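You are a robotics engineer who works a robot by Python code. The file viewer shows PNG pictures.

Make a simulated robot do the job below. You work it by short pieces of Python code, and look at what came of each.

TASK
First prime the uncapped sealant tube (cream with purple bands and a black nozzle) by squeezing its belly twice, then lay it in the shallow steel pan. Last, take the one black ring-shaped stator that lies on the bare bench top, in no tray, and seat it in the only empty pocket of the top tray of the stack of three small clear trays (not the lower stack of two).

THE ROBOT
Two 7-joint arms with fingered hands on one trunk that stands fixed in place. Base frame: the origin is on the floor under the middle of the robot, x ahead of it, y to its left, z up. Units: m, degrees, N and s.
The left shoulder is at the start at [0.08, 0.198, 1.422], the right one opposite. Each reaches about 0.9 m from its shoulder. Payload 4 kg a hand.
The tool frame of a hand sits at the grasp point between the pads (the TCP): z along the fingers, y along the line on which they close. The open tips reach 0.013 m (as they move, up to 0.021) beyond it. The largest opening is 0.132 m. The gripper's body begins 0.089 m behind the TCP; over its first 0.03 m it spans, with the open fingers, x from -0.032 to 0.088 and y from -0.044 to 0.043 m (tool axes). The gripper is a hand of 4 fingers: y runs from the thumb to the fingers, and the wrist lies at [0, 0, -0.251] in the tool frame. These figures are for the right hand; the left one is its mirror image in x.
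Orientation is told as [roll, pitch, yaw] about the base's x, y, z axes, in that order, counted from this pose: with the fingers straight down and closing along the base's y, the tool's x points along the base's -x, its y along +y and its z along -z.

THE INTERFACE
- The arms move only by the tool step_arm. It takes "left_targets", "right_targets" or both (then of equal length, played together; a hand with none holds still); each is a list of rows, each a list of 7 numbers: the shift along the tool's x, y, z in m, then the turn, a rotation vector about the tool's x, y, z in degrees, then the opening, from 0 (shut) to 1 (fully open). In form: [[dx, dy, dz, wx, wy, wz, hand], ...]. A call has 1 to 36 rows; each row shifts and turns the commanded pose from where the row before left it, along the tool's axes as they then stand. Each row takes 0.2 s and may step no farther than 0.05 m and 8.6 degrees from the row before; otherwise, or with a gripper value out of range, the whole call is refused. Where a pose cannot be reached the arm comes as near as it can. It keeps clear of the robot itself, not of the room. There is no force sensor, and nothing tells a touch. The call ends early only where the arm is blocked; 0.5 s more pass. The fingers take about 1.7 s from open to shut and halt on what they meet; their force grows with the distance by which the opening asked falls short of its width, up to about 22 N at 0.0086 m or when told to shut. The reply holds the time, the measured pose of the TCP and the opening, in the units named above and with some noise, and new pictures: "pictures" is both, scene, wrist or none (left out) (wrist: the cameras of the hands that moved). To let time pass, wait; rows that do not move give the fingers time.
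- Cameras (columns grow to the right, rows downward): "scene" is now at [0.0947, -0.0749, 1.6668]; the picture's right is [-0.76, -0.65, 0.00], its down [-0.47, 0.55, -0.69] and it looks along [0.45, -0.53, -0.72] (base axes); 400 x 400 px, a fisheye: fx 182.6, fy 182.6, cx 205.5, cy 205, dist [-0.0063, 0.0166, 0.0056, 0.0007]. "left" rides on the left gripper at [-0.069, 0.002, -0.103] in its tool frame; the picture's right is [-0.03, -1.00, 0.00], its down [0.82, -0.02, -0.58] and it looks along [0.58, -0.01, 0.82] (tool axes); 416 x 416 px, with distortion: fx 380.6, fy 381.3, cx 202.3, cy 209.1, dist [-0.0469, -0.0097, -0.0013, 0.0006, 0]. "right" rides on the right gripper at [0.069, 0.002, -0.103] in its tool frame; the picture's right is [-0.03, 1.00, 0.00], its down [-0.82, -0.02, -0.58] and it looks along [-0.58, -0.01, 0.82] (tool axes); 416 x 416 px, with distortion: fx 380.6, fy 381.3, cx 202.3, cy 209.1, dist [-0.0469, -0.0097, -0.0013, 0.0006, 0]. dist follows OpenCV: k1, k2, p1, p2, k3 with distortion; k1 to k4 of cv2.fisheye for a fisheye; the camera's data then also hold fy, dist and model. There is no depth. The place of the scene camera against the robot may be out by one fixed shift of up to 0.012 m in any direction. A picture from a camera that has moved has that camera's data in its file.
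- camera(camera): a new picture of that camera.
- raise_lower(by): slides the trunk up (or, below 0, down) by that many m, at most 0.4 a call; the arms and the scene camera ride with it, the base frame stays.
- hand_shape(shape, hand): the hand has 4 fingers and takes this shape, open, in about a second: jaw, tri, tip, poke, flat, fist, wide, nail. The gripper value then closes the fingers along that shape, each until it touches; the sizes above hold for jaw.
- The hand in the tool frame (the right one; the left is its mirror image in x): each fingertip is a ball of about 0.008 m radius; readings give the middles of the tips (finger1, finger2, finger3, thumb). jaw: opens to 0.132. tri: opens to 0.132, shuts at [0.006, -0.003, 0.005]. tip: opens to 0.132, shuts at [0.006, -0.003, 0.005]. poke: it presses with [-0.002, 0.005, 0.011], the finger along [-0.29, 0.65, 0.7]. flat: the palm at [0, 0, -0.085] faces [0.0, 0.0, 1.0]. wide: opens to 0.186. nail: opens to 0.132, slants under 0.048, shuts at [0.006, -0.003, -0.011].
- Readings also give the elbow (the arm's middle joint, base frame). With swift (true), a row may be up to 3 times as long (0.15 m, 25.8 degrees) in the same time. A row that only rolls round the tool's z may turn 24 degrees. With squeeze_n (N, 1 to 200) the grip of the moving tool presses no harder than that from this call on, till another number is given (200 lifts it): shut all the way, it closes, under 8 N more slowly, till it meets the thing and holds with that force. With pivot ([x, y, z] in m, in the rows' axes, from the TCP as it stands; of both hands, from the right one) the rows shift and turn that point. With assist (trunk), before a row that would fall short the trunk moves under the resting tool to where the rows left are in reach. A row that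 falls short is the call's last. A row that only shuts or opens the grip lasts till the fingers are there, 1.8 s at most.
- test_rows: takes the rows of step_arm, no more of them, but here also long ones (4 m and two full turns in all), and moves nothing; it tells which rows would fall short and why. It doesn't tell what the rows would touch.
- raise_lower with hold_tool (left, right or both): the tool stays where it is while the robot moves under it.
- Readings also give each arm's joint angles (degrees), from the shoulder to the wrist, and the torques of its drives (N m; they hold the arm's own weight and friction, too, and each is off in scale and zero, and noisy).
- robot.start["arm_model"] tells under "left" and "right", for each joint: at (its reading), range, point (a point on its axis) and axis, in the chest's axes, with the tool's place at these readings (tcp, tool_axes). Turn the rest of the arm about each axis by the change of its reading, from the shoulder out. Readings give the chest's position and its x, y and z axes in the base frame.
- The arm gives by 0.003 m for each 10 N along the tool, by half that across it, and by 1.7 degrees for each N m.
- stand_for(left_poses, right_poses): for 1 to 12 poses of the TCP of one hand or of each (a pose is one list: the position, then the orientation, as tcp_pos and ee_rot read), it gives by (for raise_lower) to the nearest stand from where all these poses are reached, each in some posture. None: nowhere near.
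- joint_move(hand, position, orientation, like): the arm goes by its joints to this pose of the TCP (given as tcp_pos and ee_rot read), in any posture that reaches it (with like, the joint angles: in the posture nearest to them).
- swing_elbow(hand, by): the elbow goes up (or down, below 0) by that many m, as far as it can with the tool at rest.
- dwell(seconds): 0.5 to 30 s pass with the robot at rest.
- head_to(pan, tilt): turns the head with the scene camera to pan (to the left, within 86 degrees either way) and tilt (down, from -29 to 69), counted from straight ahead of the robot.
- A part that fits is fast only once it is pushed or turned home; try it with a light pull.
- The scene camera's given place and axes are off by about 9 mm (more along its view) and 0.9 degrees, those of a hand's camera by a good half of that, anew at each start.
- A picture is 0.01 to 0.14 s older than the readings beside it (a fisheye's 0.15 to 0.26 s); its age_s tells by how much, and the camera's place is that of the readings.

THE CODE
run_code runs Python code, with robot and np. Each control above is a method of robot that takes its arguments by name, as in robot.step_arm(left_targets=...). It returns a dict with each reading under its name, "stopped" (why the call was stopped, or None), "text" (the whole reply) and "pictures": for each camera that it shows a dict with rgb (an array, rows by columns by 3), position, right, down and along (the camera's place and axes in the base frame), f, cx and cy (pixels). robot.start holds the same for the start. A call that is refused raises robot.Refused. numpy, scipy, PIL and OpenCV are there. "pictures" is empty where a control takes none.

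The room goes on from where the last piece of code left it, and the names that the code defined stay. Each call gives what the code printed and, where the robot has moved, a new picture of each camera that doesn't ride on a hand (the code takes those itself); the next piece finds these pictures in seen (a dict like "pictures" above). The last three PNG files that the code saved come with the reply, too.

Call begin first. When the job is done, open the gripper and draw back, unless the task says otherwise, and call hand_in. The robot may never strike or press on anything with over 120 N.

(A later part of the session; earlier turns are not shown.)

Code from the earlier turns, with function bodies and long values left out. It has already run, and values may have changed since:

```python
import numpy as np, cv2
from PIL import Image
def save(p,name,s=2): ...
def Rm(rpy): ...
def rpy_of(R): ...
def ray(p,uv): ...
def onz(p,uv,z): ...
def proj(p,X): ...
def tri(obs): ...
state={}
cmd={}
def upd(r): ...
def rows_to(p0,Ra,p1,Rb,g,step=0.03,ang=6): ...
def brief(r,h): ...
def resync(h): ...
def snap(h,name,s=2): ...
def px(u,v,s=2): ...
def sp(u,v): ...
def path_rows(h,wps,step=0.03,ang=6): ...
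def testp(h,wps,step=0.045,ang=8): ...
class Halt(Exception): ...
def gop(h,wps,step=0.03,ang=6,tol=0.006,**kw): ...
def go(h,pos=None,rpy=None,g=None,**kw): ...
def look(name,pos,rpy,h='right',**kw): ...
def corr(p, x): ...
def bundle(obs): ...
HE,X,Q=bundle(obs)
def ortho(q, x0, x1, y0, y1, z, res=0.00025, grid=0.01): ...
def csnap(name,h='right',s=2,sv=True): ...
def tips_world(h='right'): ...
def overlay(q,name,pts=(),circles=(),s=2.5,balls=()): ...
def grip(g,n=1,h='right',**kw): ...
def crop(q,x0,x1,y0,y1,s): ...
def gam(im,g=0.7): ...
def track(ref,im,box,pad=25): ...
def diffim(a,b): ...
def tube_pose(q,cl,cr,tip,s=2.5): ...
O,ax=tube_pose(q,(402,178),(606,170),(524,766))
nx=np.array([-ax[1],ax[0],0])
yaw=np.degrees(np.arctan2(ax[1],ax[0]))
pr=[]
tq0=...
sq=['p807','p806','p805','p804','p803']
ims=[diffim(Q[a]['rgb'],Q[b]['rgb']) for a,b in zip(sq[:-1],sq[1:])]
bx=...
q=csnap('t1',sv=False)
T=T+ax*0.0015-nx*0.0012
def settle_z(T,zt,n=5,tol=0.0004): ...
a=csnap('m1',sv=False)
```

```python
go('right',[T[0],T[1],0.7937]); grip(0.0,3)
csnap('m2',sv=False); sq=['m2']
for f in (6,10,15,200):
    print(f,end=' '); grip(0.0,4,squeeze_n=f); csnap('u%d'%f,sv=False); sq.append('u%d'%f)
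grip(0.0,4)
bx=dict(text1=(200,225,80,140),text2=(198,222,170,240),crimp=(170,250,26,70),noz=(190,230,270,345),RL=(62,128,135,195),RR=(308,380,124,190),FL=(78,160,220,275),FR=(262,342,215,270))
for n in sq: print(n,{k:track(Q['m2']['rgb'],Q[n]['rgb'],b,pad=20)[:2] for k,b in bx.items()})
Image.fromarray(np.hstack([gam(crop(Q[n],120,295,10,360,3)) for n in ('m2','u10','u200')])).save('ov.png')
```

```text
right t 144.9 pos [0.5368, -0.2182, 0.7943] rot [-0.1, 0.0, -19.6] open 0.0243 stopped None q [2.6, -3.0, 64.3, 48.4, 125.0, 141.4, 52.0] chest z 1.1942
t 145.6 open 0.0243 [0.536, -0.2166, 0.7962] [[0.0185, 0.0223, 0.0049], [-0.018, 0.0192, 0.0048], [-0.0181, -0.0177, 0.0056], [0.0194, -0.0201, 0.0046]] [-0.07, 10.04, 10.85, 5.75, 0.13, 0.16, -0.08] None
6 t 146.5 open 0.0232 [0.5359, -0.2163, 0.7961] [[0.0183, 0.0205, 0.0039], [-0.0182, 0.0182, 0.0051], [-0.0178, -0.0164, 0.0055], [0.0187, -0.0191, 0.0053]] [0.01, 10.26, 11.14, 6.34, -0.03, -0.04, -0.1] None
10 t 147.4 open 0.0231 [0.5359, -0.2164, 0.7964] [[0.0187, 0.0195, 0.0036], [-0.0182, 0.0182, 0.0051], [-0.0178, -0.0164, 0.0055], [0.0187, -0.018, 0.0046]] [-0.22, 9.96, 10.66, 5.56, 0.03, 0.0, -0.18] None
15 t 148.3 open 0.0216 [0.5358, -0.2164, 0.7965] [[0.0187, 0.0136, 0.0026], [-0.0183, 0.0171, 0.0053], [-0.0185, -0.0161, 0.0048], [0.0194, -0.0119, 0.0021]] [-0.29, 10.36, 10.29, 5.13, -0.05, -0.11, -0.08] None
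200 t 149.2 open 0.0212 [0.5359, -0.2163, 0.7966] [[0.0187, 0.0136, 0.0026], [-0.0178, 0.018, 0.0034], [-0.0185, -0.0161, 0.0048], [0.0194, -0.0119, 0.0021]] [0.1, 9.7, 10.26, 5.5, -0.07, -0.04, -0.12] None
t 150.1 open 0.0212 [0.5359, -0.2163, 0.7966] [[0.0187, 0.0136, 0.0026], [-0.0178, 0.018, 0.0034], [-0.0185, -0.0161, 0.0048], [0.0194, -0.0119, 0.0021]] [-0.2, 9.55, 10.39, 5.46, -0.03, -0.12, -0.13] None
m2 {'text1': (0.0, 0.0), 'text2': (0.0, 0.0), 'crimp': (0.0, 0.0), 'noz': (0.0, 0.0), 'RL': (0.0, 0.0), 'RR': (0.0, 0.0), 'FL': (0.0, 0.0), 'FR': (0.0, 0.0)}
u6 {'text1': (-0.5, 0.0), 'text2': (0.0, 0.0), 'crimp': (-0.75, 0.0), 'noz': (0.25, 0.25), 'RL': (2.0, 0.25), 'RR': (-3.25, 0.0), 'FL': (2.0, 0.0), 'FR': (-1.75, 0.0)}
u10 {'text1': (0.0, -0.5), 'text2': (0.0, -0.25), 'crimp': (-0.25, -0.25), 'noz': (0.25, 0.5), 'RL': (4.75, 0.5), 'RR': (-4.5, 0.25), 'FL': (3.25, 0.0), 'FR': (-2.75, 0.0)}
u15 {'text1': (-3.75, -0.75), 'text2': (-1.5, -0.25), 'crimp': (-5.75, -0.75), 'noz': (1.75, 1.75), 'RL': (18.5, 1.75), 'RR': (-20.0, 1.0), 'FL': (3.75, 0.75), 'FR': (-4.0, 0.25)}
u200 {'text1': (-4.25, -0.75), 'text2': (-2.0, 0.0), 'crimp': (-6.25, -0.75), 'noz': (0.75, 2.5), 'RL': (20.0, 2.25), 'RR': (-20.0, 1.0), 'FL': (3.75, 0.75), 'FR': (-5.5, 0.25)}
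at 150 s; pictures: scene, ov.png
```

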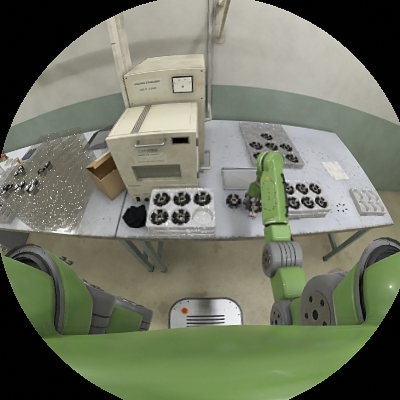

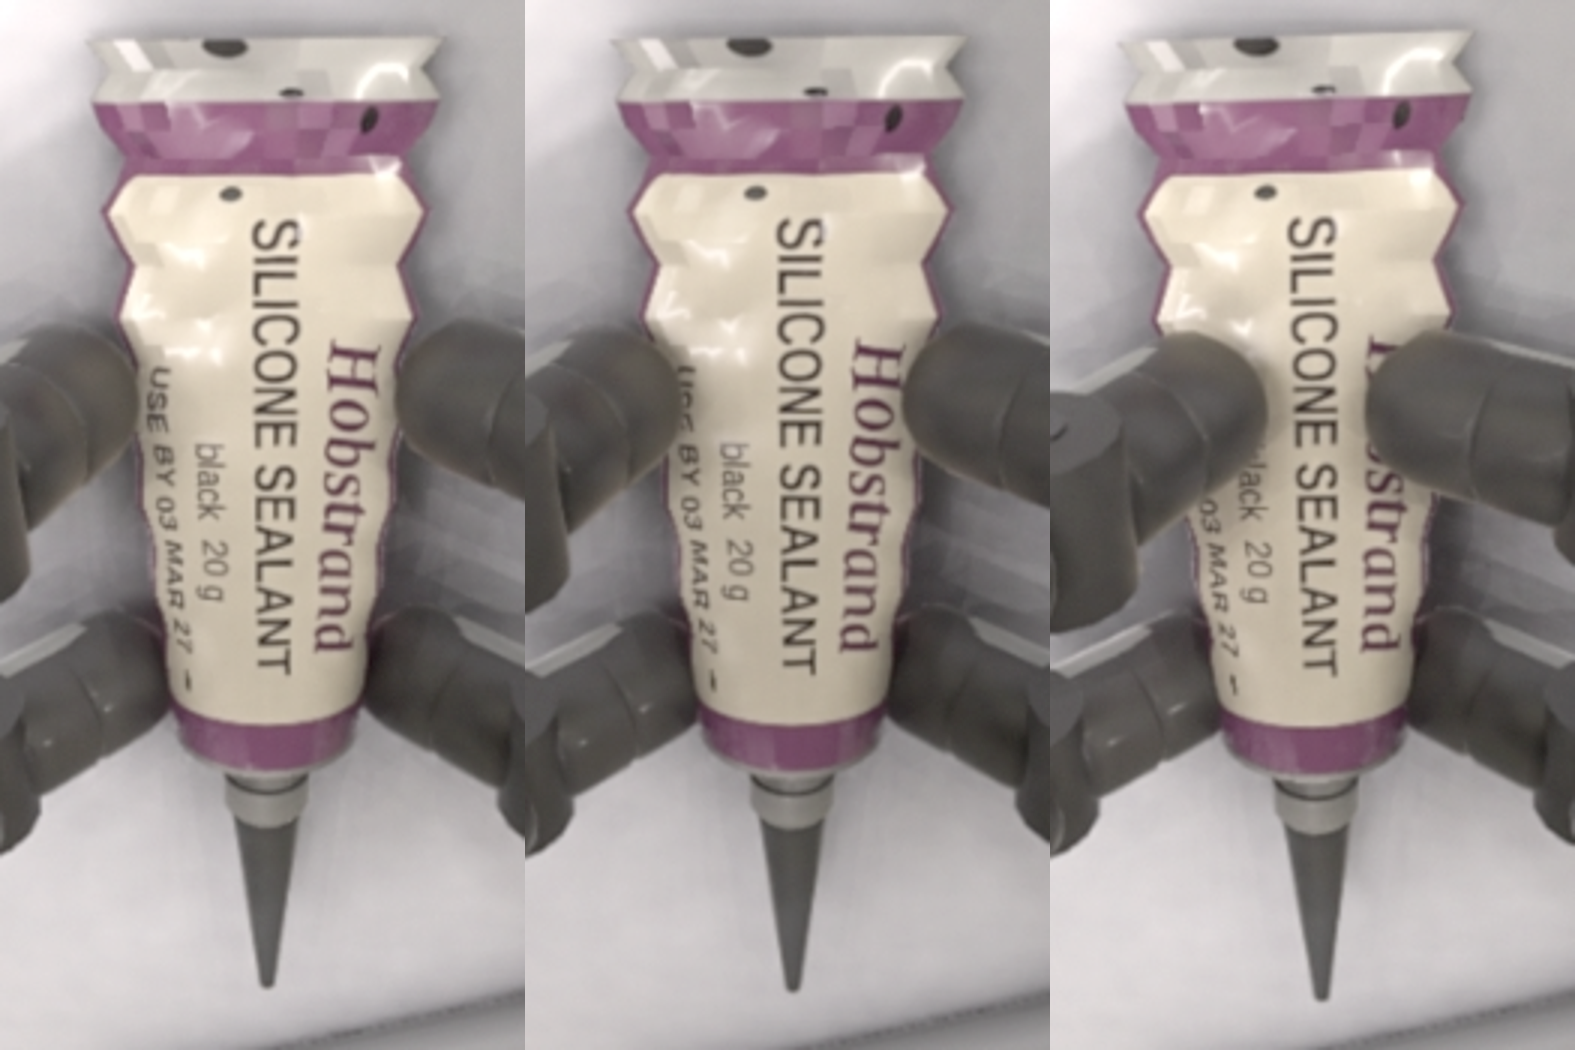

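```python
sq=['u200']
for f in (15,10,6,3,1):
    print(f,end=' '); grip(0.0,4,squeeze_n=f); csnap('v%d'%f,sv=False); sq.append('v%d'%f)
for n in sq: print(n,{k:track(Q['m2']['rgb'],Q[n]['rgb'],b,pad=24)[:2] for k,b in bx.items()})
Image.fromarray(np.hstack([gam(crop(Q[n],120,295,10,360,3)) for n in ('v10','v3','v1')])).save('ov.png')
```

```text
15 t 151.1 open 0.0209 [0.5358, -0.2164, 0.7967] [[0.0187, 0.0136, 0.0026], [-0.0175, 0.0169, 0.0057], [-0.0178, -0.0173, 0.005], [0.0194, -0.0119, 0.0021]] [0.07, 9.98, 10.53, 4.85, 0.0, -0.05, -0.08] None
10 t 152.4 open 0.0208 [0.536, -0.2162, 0.7966] [[0.0187, 0.0136, 0.0026], [-0.0175, 0.0169, 0.0057], [-0.0178, -0.0173, 0.005], [0.0194, -0.0119, 0.0021]] [-0.05, 9.33, 10.24, 5.76, -0.03, -0.17, -0.07] None
6 t 153.3 open 0.0213 [0.5359, -0.2161, 0.7966] [[0.0187, 0.0136, 0.0026], [-0.018, 0.0181, 0.0051], [-0.0178, -0.0173, 0.005], [0.0182, -0.0121, 0.0025]] [0.27, 9.98, 10.46, 4.97, -0.15, -0.16, -0.12] None
3 t 154.6 open 0.0213 [0.5356, -0.2171, 0.7945] [[0.0175, 0.0148, 0.0027], [-0.018, 0.0181, 0.0051], [-0.0183, -0.0175, 0.0052], [0.0189, -0.0135, 0.0034]] [0.1, 10.06, 10.1, 5.35, -0.09, -0.03, -0.13] None
1 t 155.8 open 0.0234 [0.5357, -0.2174, 0.7945] [[0.0183, 0.0209, 0.0049], [-0.018, 0.0181, 0.0051], [-0.0179, -0.0201, 0.0053], [0.0179, -0.0166, 0.0036]] [-0.45, 8.84, 9.86, 5.2, -0.01, -0.05, -0.11] None
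u200 {'text1': (-4.25, -0.75), 'text2': (-2.0, 0.0), 'crimp': (-6.25, -0.75), 'noz': (0.75, 2.5), 'RL': (20.25, 2.25), 'RR': (-21.5, 1.0), 'FL': (3.75, 0.75), 'FR': (-5.5, 0.25)}
v15 {'text1': (-4.25, -1.0), 'text2': (-2.25, -0.25), 'crimp': (-6.0, -1.0), 'noz': (0.75, 1.75), 'RL': (20.0, 2.0), 'RR': (-21.5, 1.0), 'FL': (3.5, 0.75), 'FR': (-5.0, 0.25)}
v10 {'text1': (-4.5, -1.0), 'text2': (-2.5, -0.75), 'crimp': (-6.75, -1.0), 'noz': (0.75, 0.75), 'RL': (18.5, 1.75), 'RR': (-22.75, 0.75), 'FL': (2.75, 0.5), 'FR': (-4.75, 0.0)}
v6 {'text1': (-5.0, -0.75), 'text2': (-2.5, -0.75), 'crimp': (-7.25, -0.5), 'noz': (1.0, 0.25), 'RL': (17.5, 2.5), 'RR': (-22.75, 1.0), 'FL': (1.75, 0.75), 'FR': (-3.75, 0.0)}
v3 {'text1': (-5.25, -1.5), 'text2': (-3.25, -1.75), 'crimp': (-7.0, -1.25), 'noz': (0.25, -1.25), 'RL': (15.25, 2.0), 'RR': (-19.5, 0.75), 'FL': (0.0, 0.5), 'FR': (-2.5, 0.0)}
v1 {'text1': (-7.5, -0.75), 'text2': (-6.5, -1.0), 'crimp': (-9.0, -0.5), 'noz': (-2.0, -2.0), 'RL': (9.75, 1.25), 'RR': (-3.75, 0.0), 'FL': (-3.0, 0.5), 'FR': (-1.25, 0.5)}
at 156 s; pictures: scene, ov.png
```

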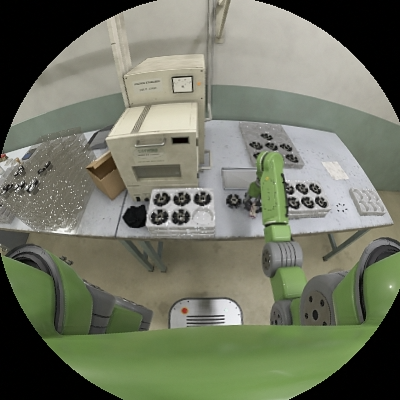

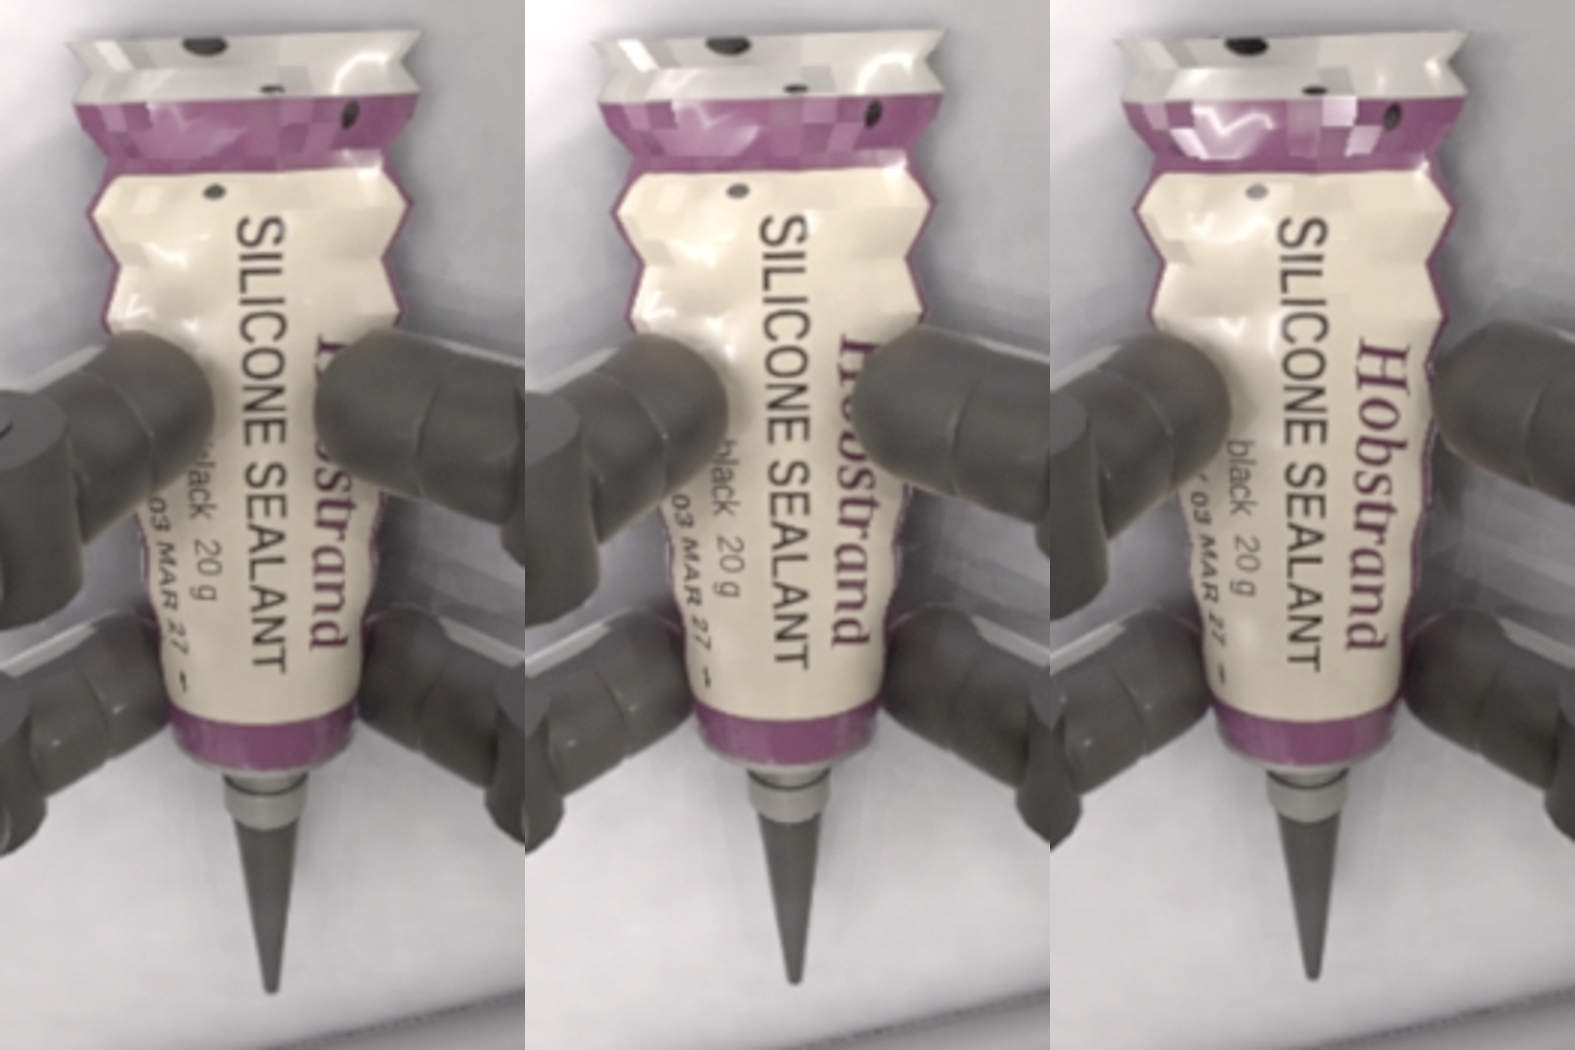

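```python
go('right',[T[0],T[1],0.7955])
grip(0.31,3,squeeze_n=2)
go('right',[T[0],T[1],0.83],step=0.012)
def gridcrop(q,x0,x1,y0,y1,s,g=0.55):
    im=gam(crop(q,x0,x1,y0,y1,s),g).copy()
    for x in range(int(np.ceil(x0/10)*10),x1,10):
        for y in range(int(np.ceil(y0/10)*10),y1,10):
            cv2.circle(im,(int((x-x0+0.5)*s),int((y-y0+0.5)*s)),1,(255,0,0),-1)
        cv2.putText(im,str(x),(int((x-x0+0.5)*s)-12,12),0,0.4,(255,0,0),1)
    for y in range(int(np.ceil(y0/10)*10),y1,10): cv2.putText(im,str(y),(0,int((y-y0+0.5)*s)+4),0,0.4,(255,0,0),1)
    return im
Image.fromarray(np.vstack([gridcrop(Q[n],100,320,105,185,6) for n in ('m1','m2','u200')])).save('ov.png')
```

```text
right t 156.2 pos [0.5356, -0.2175, 0.7947] rot [-0.1, 0.2, -19.6] open 0.0234 stopped None q [2.6, -3.0, 64.5, 48.2, 124.8, 141.7, 51.8] chest z 1.1942
t 157.5 open 0.0413 [0.5353, -0.2172, 0.7944] [[0.0184, 0.0293, 0.005], [-0.0176, 0.0278, 0.0051], [-0.0184, -0.0295, 0.0046], [0.0184, -0.028, 0.0049]] [-0.14, 10.76, 11.5, 5.97, 0.01, 0.01, -0.12] None
right t 158.5 pos [0.5342, -0.2172, 0.8312] rot [0.2, 0.0, -19.5] open 0.041 stopped None q [2.6, -3.6, 71.5, 45.0, 119.9, 148.1, 46.8] chest z 1.1942
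at 158 s; pictures: scene, ov.png
```

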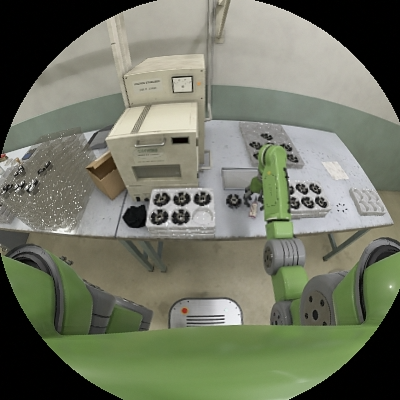

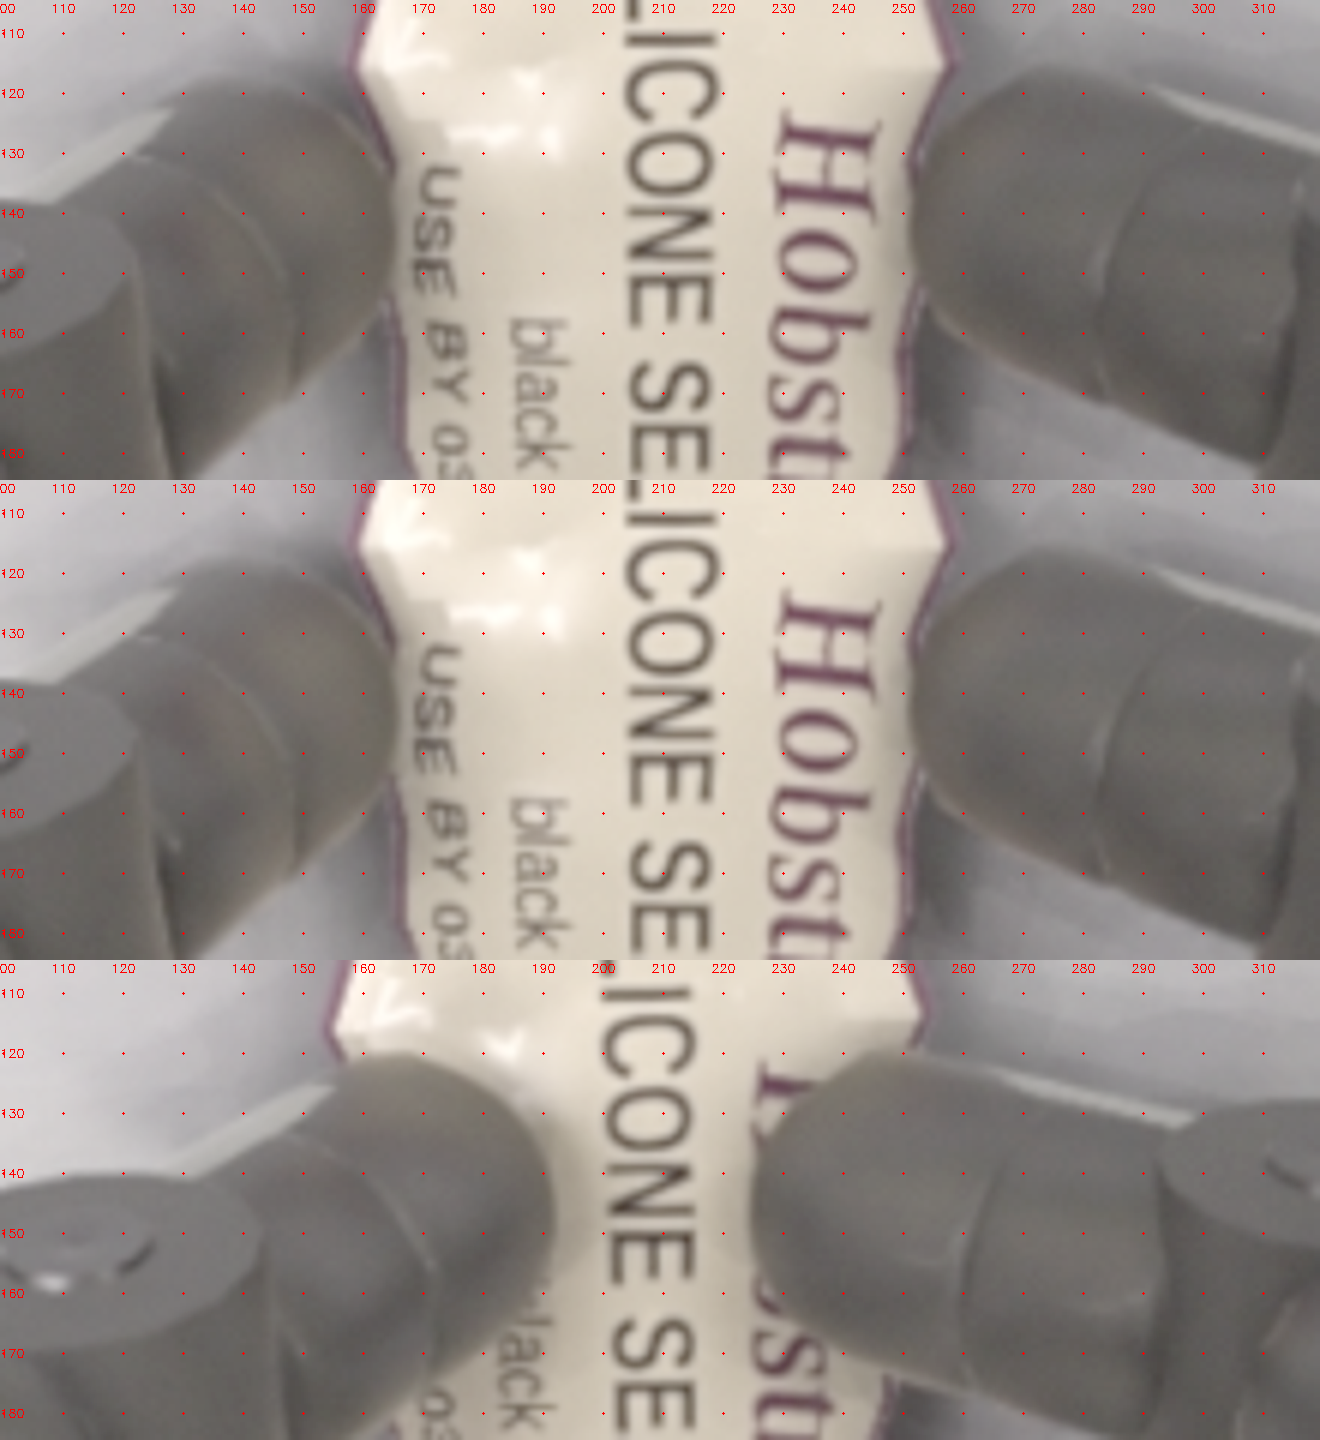

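```python
T0=O+ax*0.029
go('right',[T0[0],T0[1],0.828],g=0.31)
upd(robot.dwell(seconds=0.6))
q=csnap('t2',sv=False)
overlay(q,'ov.png',pts=[O+ax*s_+np.array([0,0,0.7825+0.12*s_]) for s_ in (0.002,0.045,0.122)],balls=tips_world())
```

```text
right t 159.2 pos [0.5132, -0.2074, 0.8276] rot [0.1, -0.1, -19.5] open 0.041 stopped None q [1.3, -10.4, 75.2, 48.7, 118.4, 149.7, 46.7] chest z 1.1942
at 160 s; pictures: scene, ov.png
```

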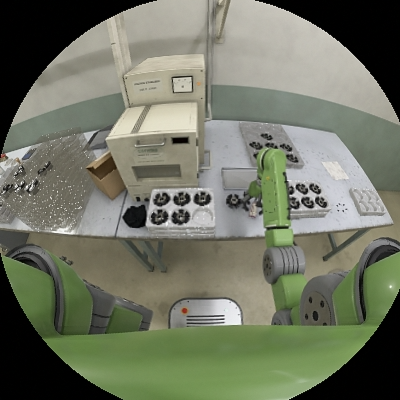

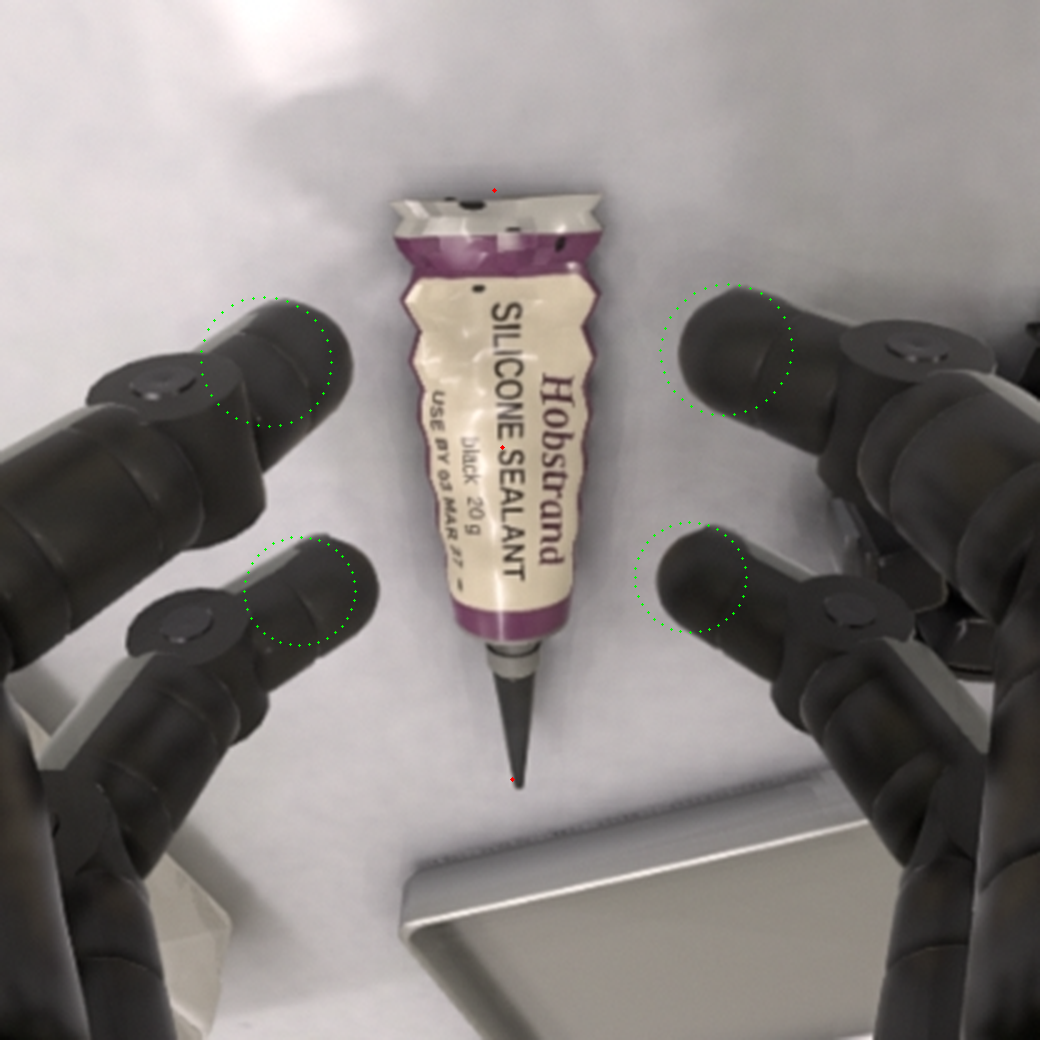

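```python
O,ax=tube_pose(q,(392,202),(603,193),(519,788)); nx=np.array([-ax[1],ax[0],0]); yaw=np.degrees(np.arctan2(ax[1],ax[0]))
T=O+ax*0.027-nx*0.0018
go('right',[T[0],T[1],0.822],[0,0,yaw],g=0.0,squeeze_n=200)
grip(0.0,4)
go('right',[T[0],T[1],0.811],step=0.006)
pr=[]
for z in np.arange(0.809,0.7945,-0.0015):
    rows,c=path_rows('right',[([T[0],T[1],z],[0,0,yaw])]); robot.step_arm(right_targets=rows); cmd['right']=c
    tq=[]
    for i in range(2):
        r=upd(robot.dwell(seconds=0.5)); tq.append(r['right_joint torques'])
    n='w%d'%round(z*10000); csnap(n,sv=False); pr.append(n)
    tq=np.mean(tq,0)
    if len(pr)==1: tq0=tq
    F=(tq0[1:4]-tq[1:4]).sum()/(0.43+0.43+0.29)
    print(round(z,4),'F',round(F,1),r['right_tcp_pos'],r['right_ee_rot'],tq.round(2),r['right_fingertips'])
    if F>13: break
go('right',[T[0],T[1],0.825],step=0.01)
bx2=dict(crimp=(160,245,98,118),text=(198,218,150,200),text2=(198,218,245,272),noz=(190,228,285,356),pan=(160,300,350,400),FL=(165,203,212,255),FR=(213,250,210,252))
for n in pr: print(n,{k:track(Q[pr[1]]['rgb'],Q[n]['rgb'],b,pad=15)[:2] for k,b in bx2.items()})
Image.fromarray(np.hstack([gam(crop(Q[n],120,295,80,400,3)) for n in (pr[1],pr[len(pr)//2],pr[-1])])).save('ov.png')
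```

```text
crimp [ 0.4888 -0.1982  0.783 ] tip [ 0.6036 -0.2383  0.7975] L 0.1216 yaw -19.3
right t 160.4 pos [0.511, -0.2078, 0.8218] rot [-0.1, -0.1, -19.1] open 0.0286 stopped None q [1.4, -10.8, 74.3, 49.6, 119.1, 148.9, 46.8] chest z 1.1942
t 161.8 open 0.0001 [0.511, -0.2076, 0.822] [[0.018, 0.0048, 0.0053], [-0.0191, 0.006, 0.006], [-0.0183, -0.0064, 0.0054], [0.019, -0.0065, 0.0051]] [-0.05, 9.82, 11.41, 6.27, -0.08, 0.04, -0.1] None
right t 162.5 pos [0.5102, -0.2085, 0.8111] rot [-0.1, 0.0, -19.1] open 0.0001 stopped None q [1.5, -10.7, 72.1, 50.9, 120.4, 147.3, 48.0] chest z 1.1942
0.809 F 0.0 [0.5094, -0.2079, 0.8097] [-0.1, -0.1, -19.1] [ 0.    9.42 11.29  5.84  0.    0.02 -0.15] [[0.0177, 0.0039, 0.0045], [-0.0183, 0.0044, 0.0053], [-0.0172, -0.0048, 0.0047], [0.0179, -0.0049, 0.004]]
0.8075 F -0.5 [0.5109, -0.2072, 0.8081] [-0.1, -0.1, -19.1] [-0.24  9.72 11.31  6.06  0.    0.04 -0.14] [[0.0177, 0.0039, 0.0045], [-0.0183, 0.0044, 0.0053], [-0.0172, -0.0048, 0.0047], [0.0179, -0.0049, 0.004]]
0.806 F 1.0 [0.5108, -0.2082, 0.8068] [-0.1, -0.1, -19.1] [ 0.08  9.09 10.6   5.7  -0.09  0.02 -0.09] [[0.0177, 0.0039, 0.0045], [-0.0183, 0.0044, 0.0053], [-0.0172, -0.0048, 0.0047], [0.0179, -0.0049, 0.004]]
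0.8045 F 2.5 [0.5114, -0.207, 0.8063] [-0.1, -0.2, -19.1] [-0.06  8.35 10.07  5.22 -0.08 -0.04 -0.09] [[0.0177, 0.0039, 0.0045], [-0.0183, 0.0044, 0.0053], [-0.0172, -0.0048, 0.0047], [0.0179, -0.0049, 0.004]]
0.803 F 3.8 [0.5115, -0.2072, 0.806] [-0.2, -0.2, -19.0] [ 0.11  7.93  9.47  4.82 -0.04 -0.04 -0.11] [[0.0177, 0.0039, 0.0045], [-0.0183, 0.0044, 0.0053], [-0.0172, -0.0048, 0.0047], [0.0179, -0.0049, 0.004]]
0.8015 F 5.3 [0.5114, -0.2093, 0.806] [-0.1, -0.4, -19.0] [ 0.12  7.54  8.52  4.36 -0.07 -0.03 -0.12] [[0.0177, 0.0039, 0.0045], [-0.0183, 0.0044, 0.0053], [-0.0172, -0.0048, 0.0047], [0.0179, -0.0049, 0.004]]
0.8 F 7.5 [0.5117, -0.2075, 0.8041] [-0.1, -0.5, -19.0] [ 0.26  6.48  7.66  3.84 -0.02 -0.02 -0.1 ] [[0.0177, 0.0039, 0.0045], [-0.0183, 0.0044, 0.0053], [-0.0172, -0.0048, 0.0047], [0.0179, -0.0049, 0.004]]
0.7985 F 8.6 [0.5106, -0.2088, 0.8026] [-0.1, -0.7, -19.1] [-0.39  6.16  7.18  3.32  0.32  0.2  -0.15] [[0.0177, 0.0039, 0.0045], [-0.0183, 0.0044, 0.0053], [-0.0172, -0.0048, 0.0047], [0.0179, -0.0049, 0.004]]
0.797 F 8.9 [0.5122, -0.2091, 0.8021] [-0.1, -0.6, -19.1] [ 0.02  6.2   6.87  3.21  0.04 -0.07 -0.11] [[0.0177, 0.0039, 0.0045], [-0.0183, 0.0044, 0.0053], [-0.0172, -0.0048, 0.0047], [0.0179, -0.0049, 0.004]]
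0.7955 F 10.2 [0.5112, -0.209, 0.8012] [-0.1, -0.7, -19.1] [ 0.27  5.52  6.52  2.78  0.06  0.   -0.11] [[0.0177, 0.0039, 0.0045], [-0.0183, 0.0044, 0.0053], [-0.0172, -0.0048, 0.0047], [0.0179, -0.0049, 0.004]]
right t 179.8 pos [0.5099, -0.2072, 0.8243] rot [-0.2, 0.0, -19.1] open 0.0001 stopped None q [1.4, -10.8, 74.7, 49.6, 118.2, 149.9, 45.9] chest z 1.195
w8090 {'crimp': (-0.25, 1.0), 'text': (-0.75, 0.0), 'text2': (-0.75, -0.5), 'noz': (-1.0, -1.25), 'pan': (0.75, -1.75), 'FL': (-0.25, 0.0), 'FR': (-0.75, -0.25)}
w8075 {'crimp': (0.0, 0.0), 'text': (0.0, 0.0), 'text2': (0.0, 0.0), 'noz': (0.0, 0.0), 'pan': (0.0, 0.0), 'FL': (0.0, 0.0), 'FR': (0.0, 0.0)}
w8060 {'crimp': (0.75, 1.25), 'text': (0.5, 1.5), 'text2': (0.25, 1.0), 'noz': (0.25, 2.0), 'pan': (-0.75, 1.75), 'FL': (0.0, 0.0), 'FR': (0.5, 0.5)}
w8045 {'crimp': (-0.5, 3.75), 'text': (-0.5, 3.25), 'text2': (-0.75, 2.25), 'noz': (-0.5, 3.75), 'pan': (-0.5, 2.75), 'FL': (-0.75, 0.25), 'FR': (-0.25, 0.25)}
w8030 {'crimp': (-0.25, 4.0), 'text': (-0.5, 3.5), 'text2': (-0.75, 2.25), 'noz': (-0.5, 4.25), 'pan': (-1.0, 2.75), 'FL': (-0.75, 0.25), 'FR': (-0.25, 0.25)}
w8015 {'crimp': (-0.5, 4.25), 'text': (-0.5, 3.75), 'text2': (-0.75, 2.25), 'noz': (-0.75, 4.75), 'pan': (-1.25, 2.75), 'FL': (-0.75, 0.25), 'FR': (-0.25, 0.25)}
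w8000 {'crimp': (-0.5, 5.25), 'text': (-0.25, 0.25), 'text2': (-0.5, -1.5), 'noz': (-0.5, 6.0), 'pan': (-3.0, 3.5), 'FL': (-0.75, 0.5), 'FR': (-0.25, 0.5)}
w7985 {'crimp': (-1.25, 6.75), 'text': (-0.5, -2.75), 'text2': (-0.5, -0.75), 'noz': (0.0, 7.25), 'pan': (-10.0, 5.25), 'FL': (-0.75, 0.5), 'FR': (0.0, 0.75)}
w7970 {'crimp': (-0.5, 10.5), 'text': (0.0, 0.25), 'text2': (-0.5, 0.75), 'noz': (0.5, 10.75), 'pan': (-15.0, 8.5), 'FL': (-0.5, 0.75), 'FR': (0.5, 1.0)}
w7955 {'crimp': (1.0, 13.75), 'text': (0.75, 0.0), 'text2': (0.75, 0.0), 'noz': (1.0, 13.5), 'pan': (-15.0, 10.25), 'FL': (0.0, 0.5), 'FR': (1.5, 1.5)}
at 180 s; pictures: scene, ov.png
```

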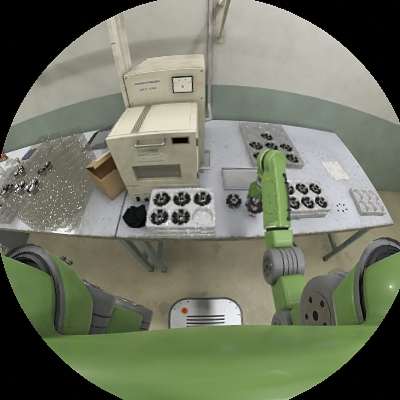

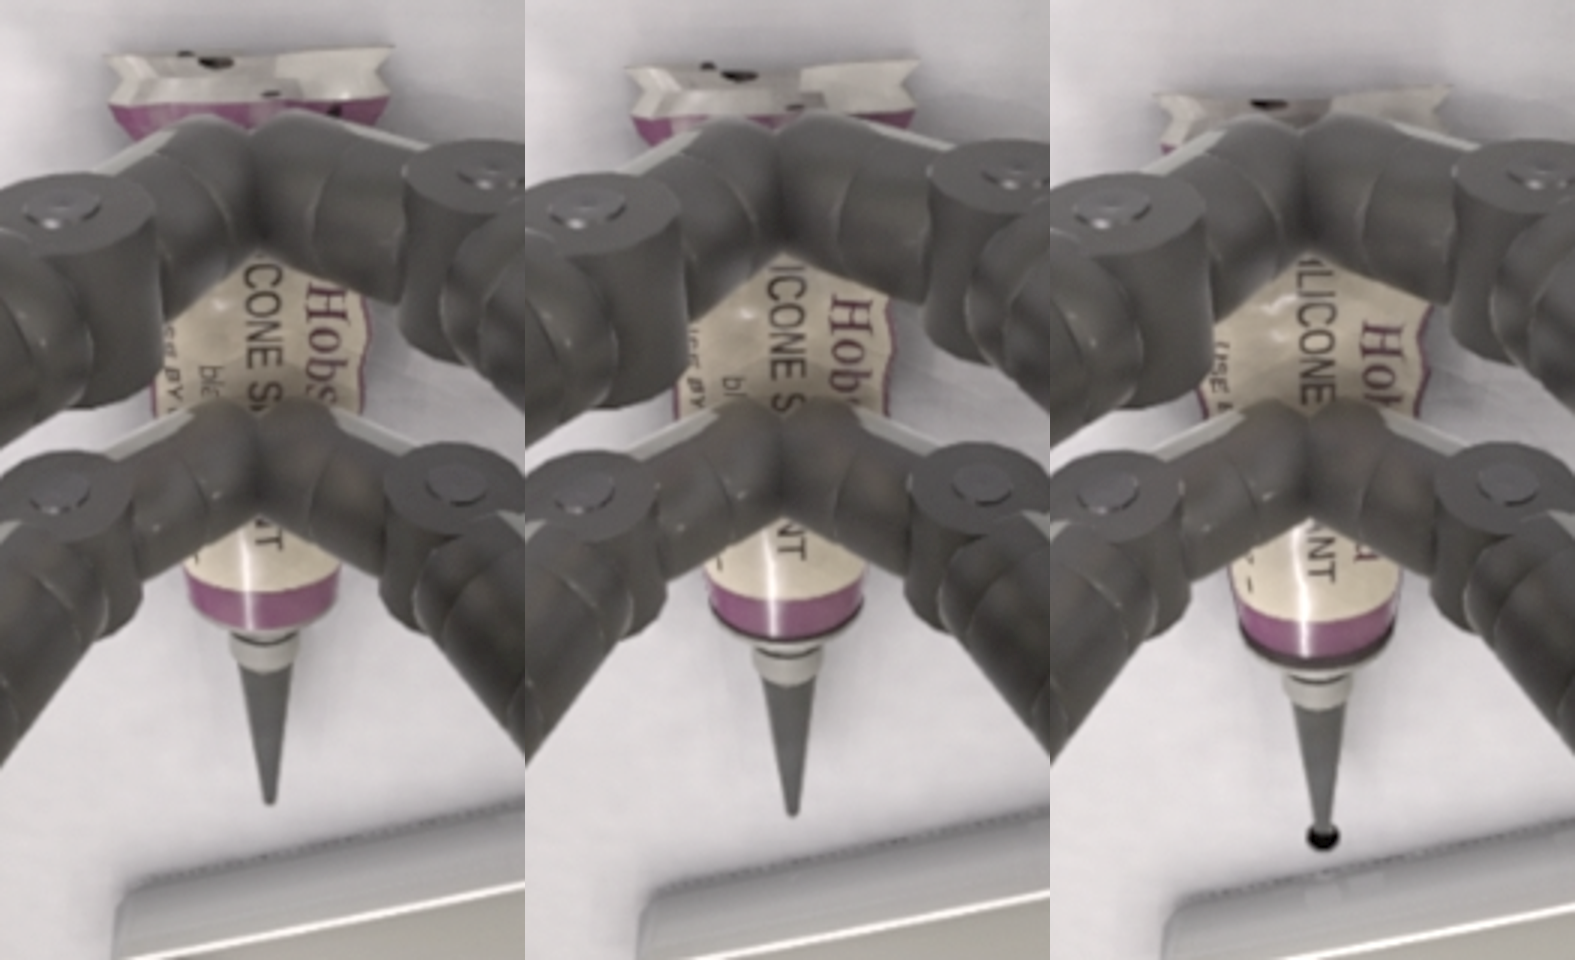

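```python
upd(robot.dwell(seconds=0.5))
csnap('x0',sv=False)
Image.fromarray(np.hstack([gam(crop(Q[n],175,240,245,385,3)) for n in pr[1:]])).save('o.png')
save(Q['x0'],'ov.png',2.5)
```

```text
at 180 s; pictures: scene, o.png, ov.png
```

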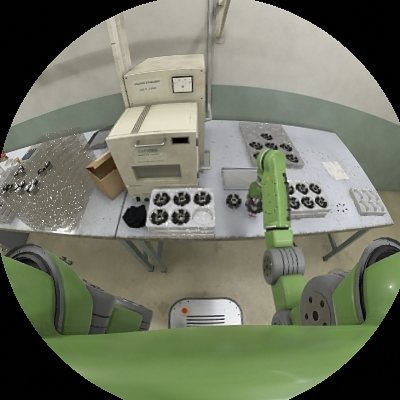

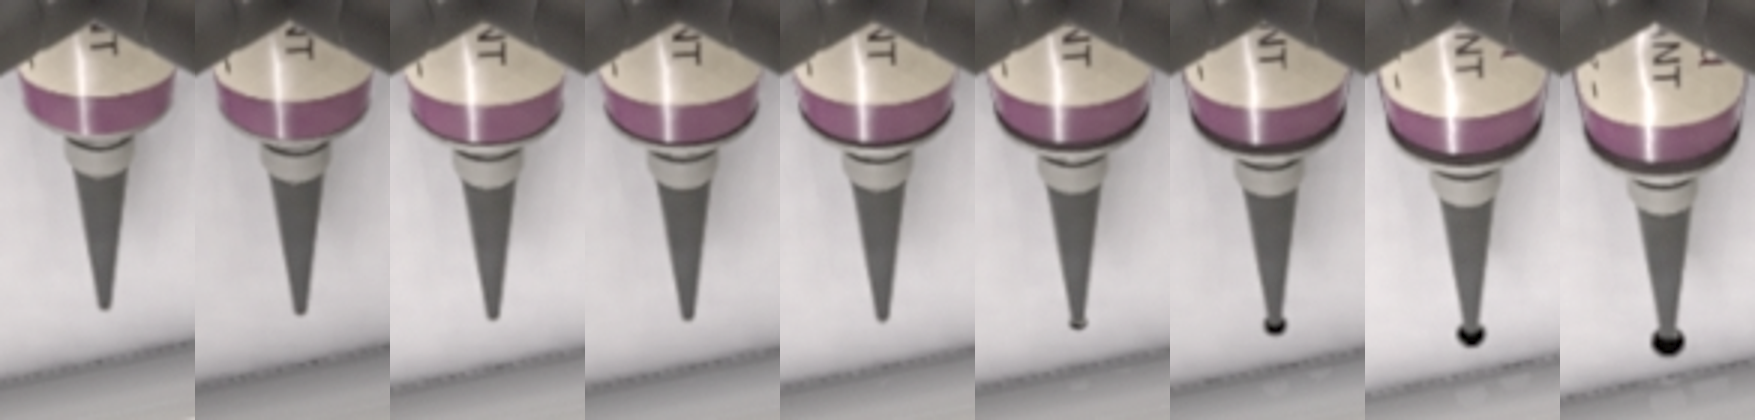

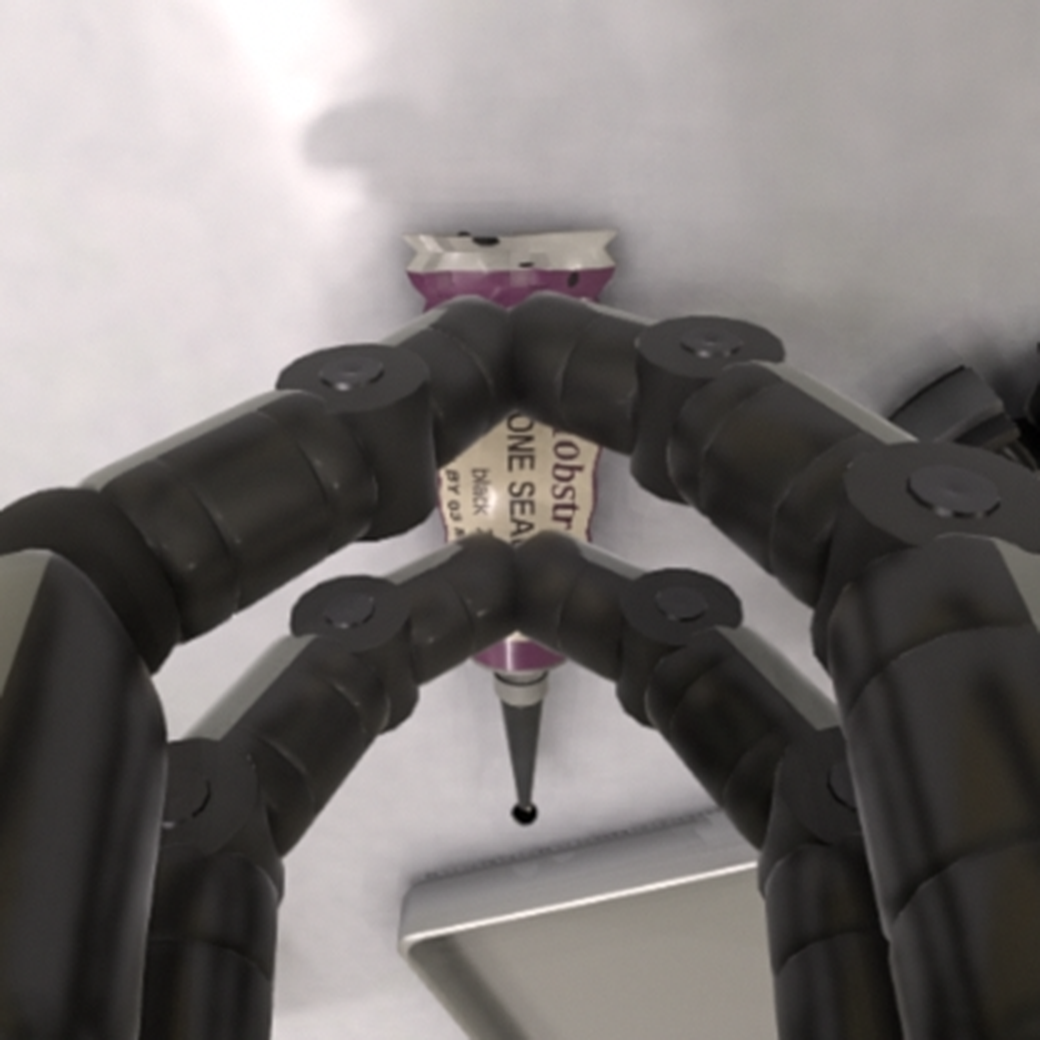

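```python
import matplotlib
matplotlib.use('Agg')
import matplotlib.pyplot as plt
def prof(q):
    im=q['rgb'].astype(float)
    # centre column from the nozzle
    g=im.mean(2)
    seg=g[315:325,190:228].mean(0); w=np.clip(seg.max()*0.6-seg,0,None); c=190+(w*np.arange(38)).sum()/w.sum()
    c=int(round(c)); return im[:,c-2:c+3].mean(1),c
def edges(q):
    p,c=prof(q); rows=np.arange(255,330)
    from scipy.ndimage import gaussian_filter1d as gf
    from scipy.interpolate import CubicSpline
    rr=np.arange(255,329,0.05)
    G=CubicSpline(rows,gf(p[rows,1],0.6))(rr,1); 
    pur=CubicSpline(rows,gf((p[rows,0]-p[rows,1])/(p[rows].sum(1)+30),0.6))(rr,1)
    a=rr[np.argmax(np.where(rr<295,pur,-9))]   # cream -> purple
    m=(rr>a+27)&(rr<a+42); b=rr[m][np.argmin(G[m])]  # grey collar -> black nozzle
    return a,b
for n in pr:
    a,b=edges(Q[n]); print(n,round(a,2),round(b,2),round(b-a,2))
Image.fromarray(np.hstack([gam(crop(Q[n],178,238,255,325,5),0.6) for n in (pr[1],pr[5],pr[6],pr[7],pr[8],pr[9])])).save('o.png')
```

```text
Traceback (most recent call last):
  File "code42", line 2, in <module>
    import matplotlib
ModuleNotFoundError: No module named 'matplotlib'
at 180 s; pictures: none, as the robot has not moved
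```

```python
from scipy.ndimage import gaussian_filter1d as gf
from scipy.interpolate import CubicSpline
def prof(q):
    im=q['rgb'].astype(float); g=im.mean(2)
    seg=g[318:326,190:228].mean(0); w=np.clip(seg.max()*0.6-seg,0,None); c=190+(w*np.arange(38)).sum()/w.sum()
    c=int(round(c)); return im[:,c:c+5].mean(1),c
def edges(q,lo=255,hi=345,amax=295):
    p,c=prof(q); rows=np.arange(lo,hi); rr=np.arange(lo,hi-1,0.05)
    G=CubicSpline(rows,gf(p[rows,1],0.6))(rr,1)
    pur=CubicSpline(rows,gf((p[rows,0]-p[rows,1])/(p[rows].sum(1)+30),0.6))(rr,1)
    a=rr[np.argmax(np.where(rr<amax,pur,-9))]
    m=(rr>a+26)&(rr<a+42); b=rr[m][np.argmin(G[m])]
    return a,b
for n in pr:
    a,b=edges(Q[n]); print(n,round(a,2),round(b,2),round(b-a,2))
Image.fromarray(np.hstack([gam(crop(Q[n],178,238,255,325,5),0.6) for n in (pr[1],pr[5],pr[6],pr[7],pr[8],pr[9])])).save('o.png')
```

```text
w8090 276.15 302.15 26.0
w8075 277.1 303.1 26.0
w8060 278.55 304.8 26.25
w8045 279.9 306.9 27.0
w8030 279.8 307.3 27.5
w8015 279.7 307.55 27.85
w8000 280.3 308.6 28.3
w7985 281.0 309.5 28.5
w7970 284.1 313.2 29.1
w7955 287.1 315.65 28.55
at 180 s; pictures: o.png
```

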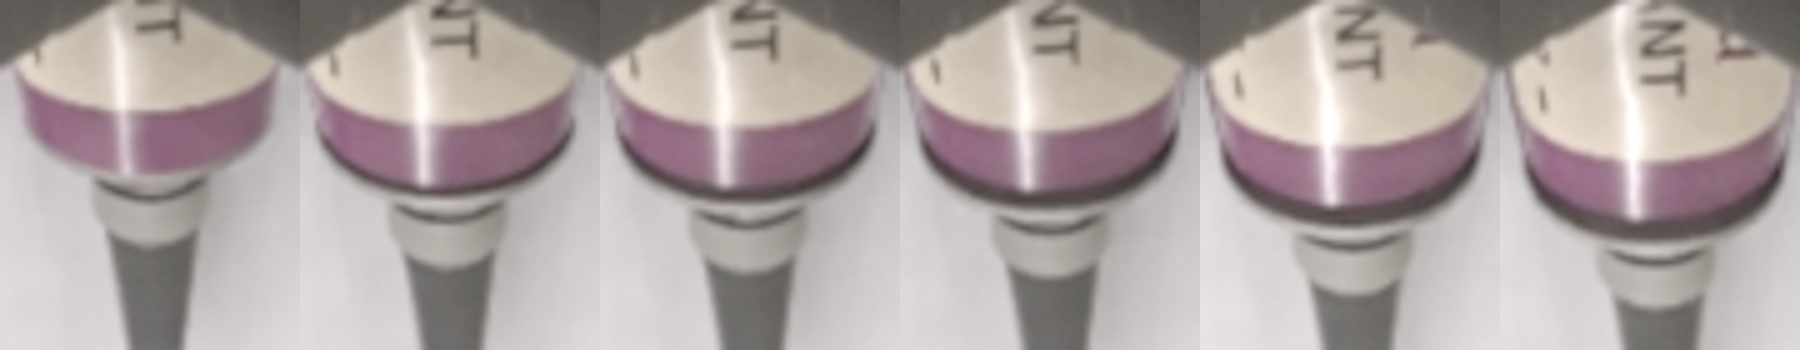

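```python
q=Q['x0']
O,ax=tube_pose(q,(405,236),(616,231),(524,808)); nx=np.array([-ax[1],ax[0],0]); yaw=np.degrees(np.arctan2(ax[1],ax[0]))
T=O+ax*0.032-nx*0.0015
go('right',[T[0],T[1],0.822],[0,0,yaw])
go('right',[T[0],T[1],0.8125],step=0.006)
tq0=np.mean([upd(robot.dwell(seconds=0.5))['right_joint torques'] for i in range(3)],0)
csnap('y0',sv=False); save(Q['y0'],'ov.png',2.5); print(edges(Q['y0'],245,345,290),state['right_tcp_pos'])
```

```text
crimp [ 0.491  -0.1997  0.783 ] tip [ 0.6049 -0.2394  0.7975] L 0.1206 yaw -19.2
right t 180.9 pos [0.5181, -0.211, 0.821] rot [-0.2, 0.1, -19.1] open 0.0001 stopped None q [1.9, -8.4, 72.6, 48.7, 119.0, 148.9, 46.2] chest z 1.195
right t 181.6 pos [0.5189, -0.2105, 0.8125] rot [-0.2, 0.1, -19.1] open 0.0001 stopped None q [1.8, -8.1, 70.3, 50.2, 120.4, 147.3, 47.7] chest z 1.195
(np.float64(260.8500000000036), np.float64(288.35000000000986)) [0.5188, -0.2103, 0.8126]
at 183 s; pictures: scene, ov.png
```

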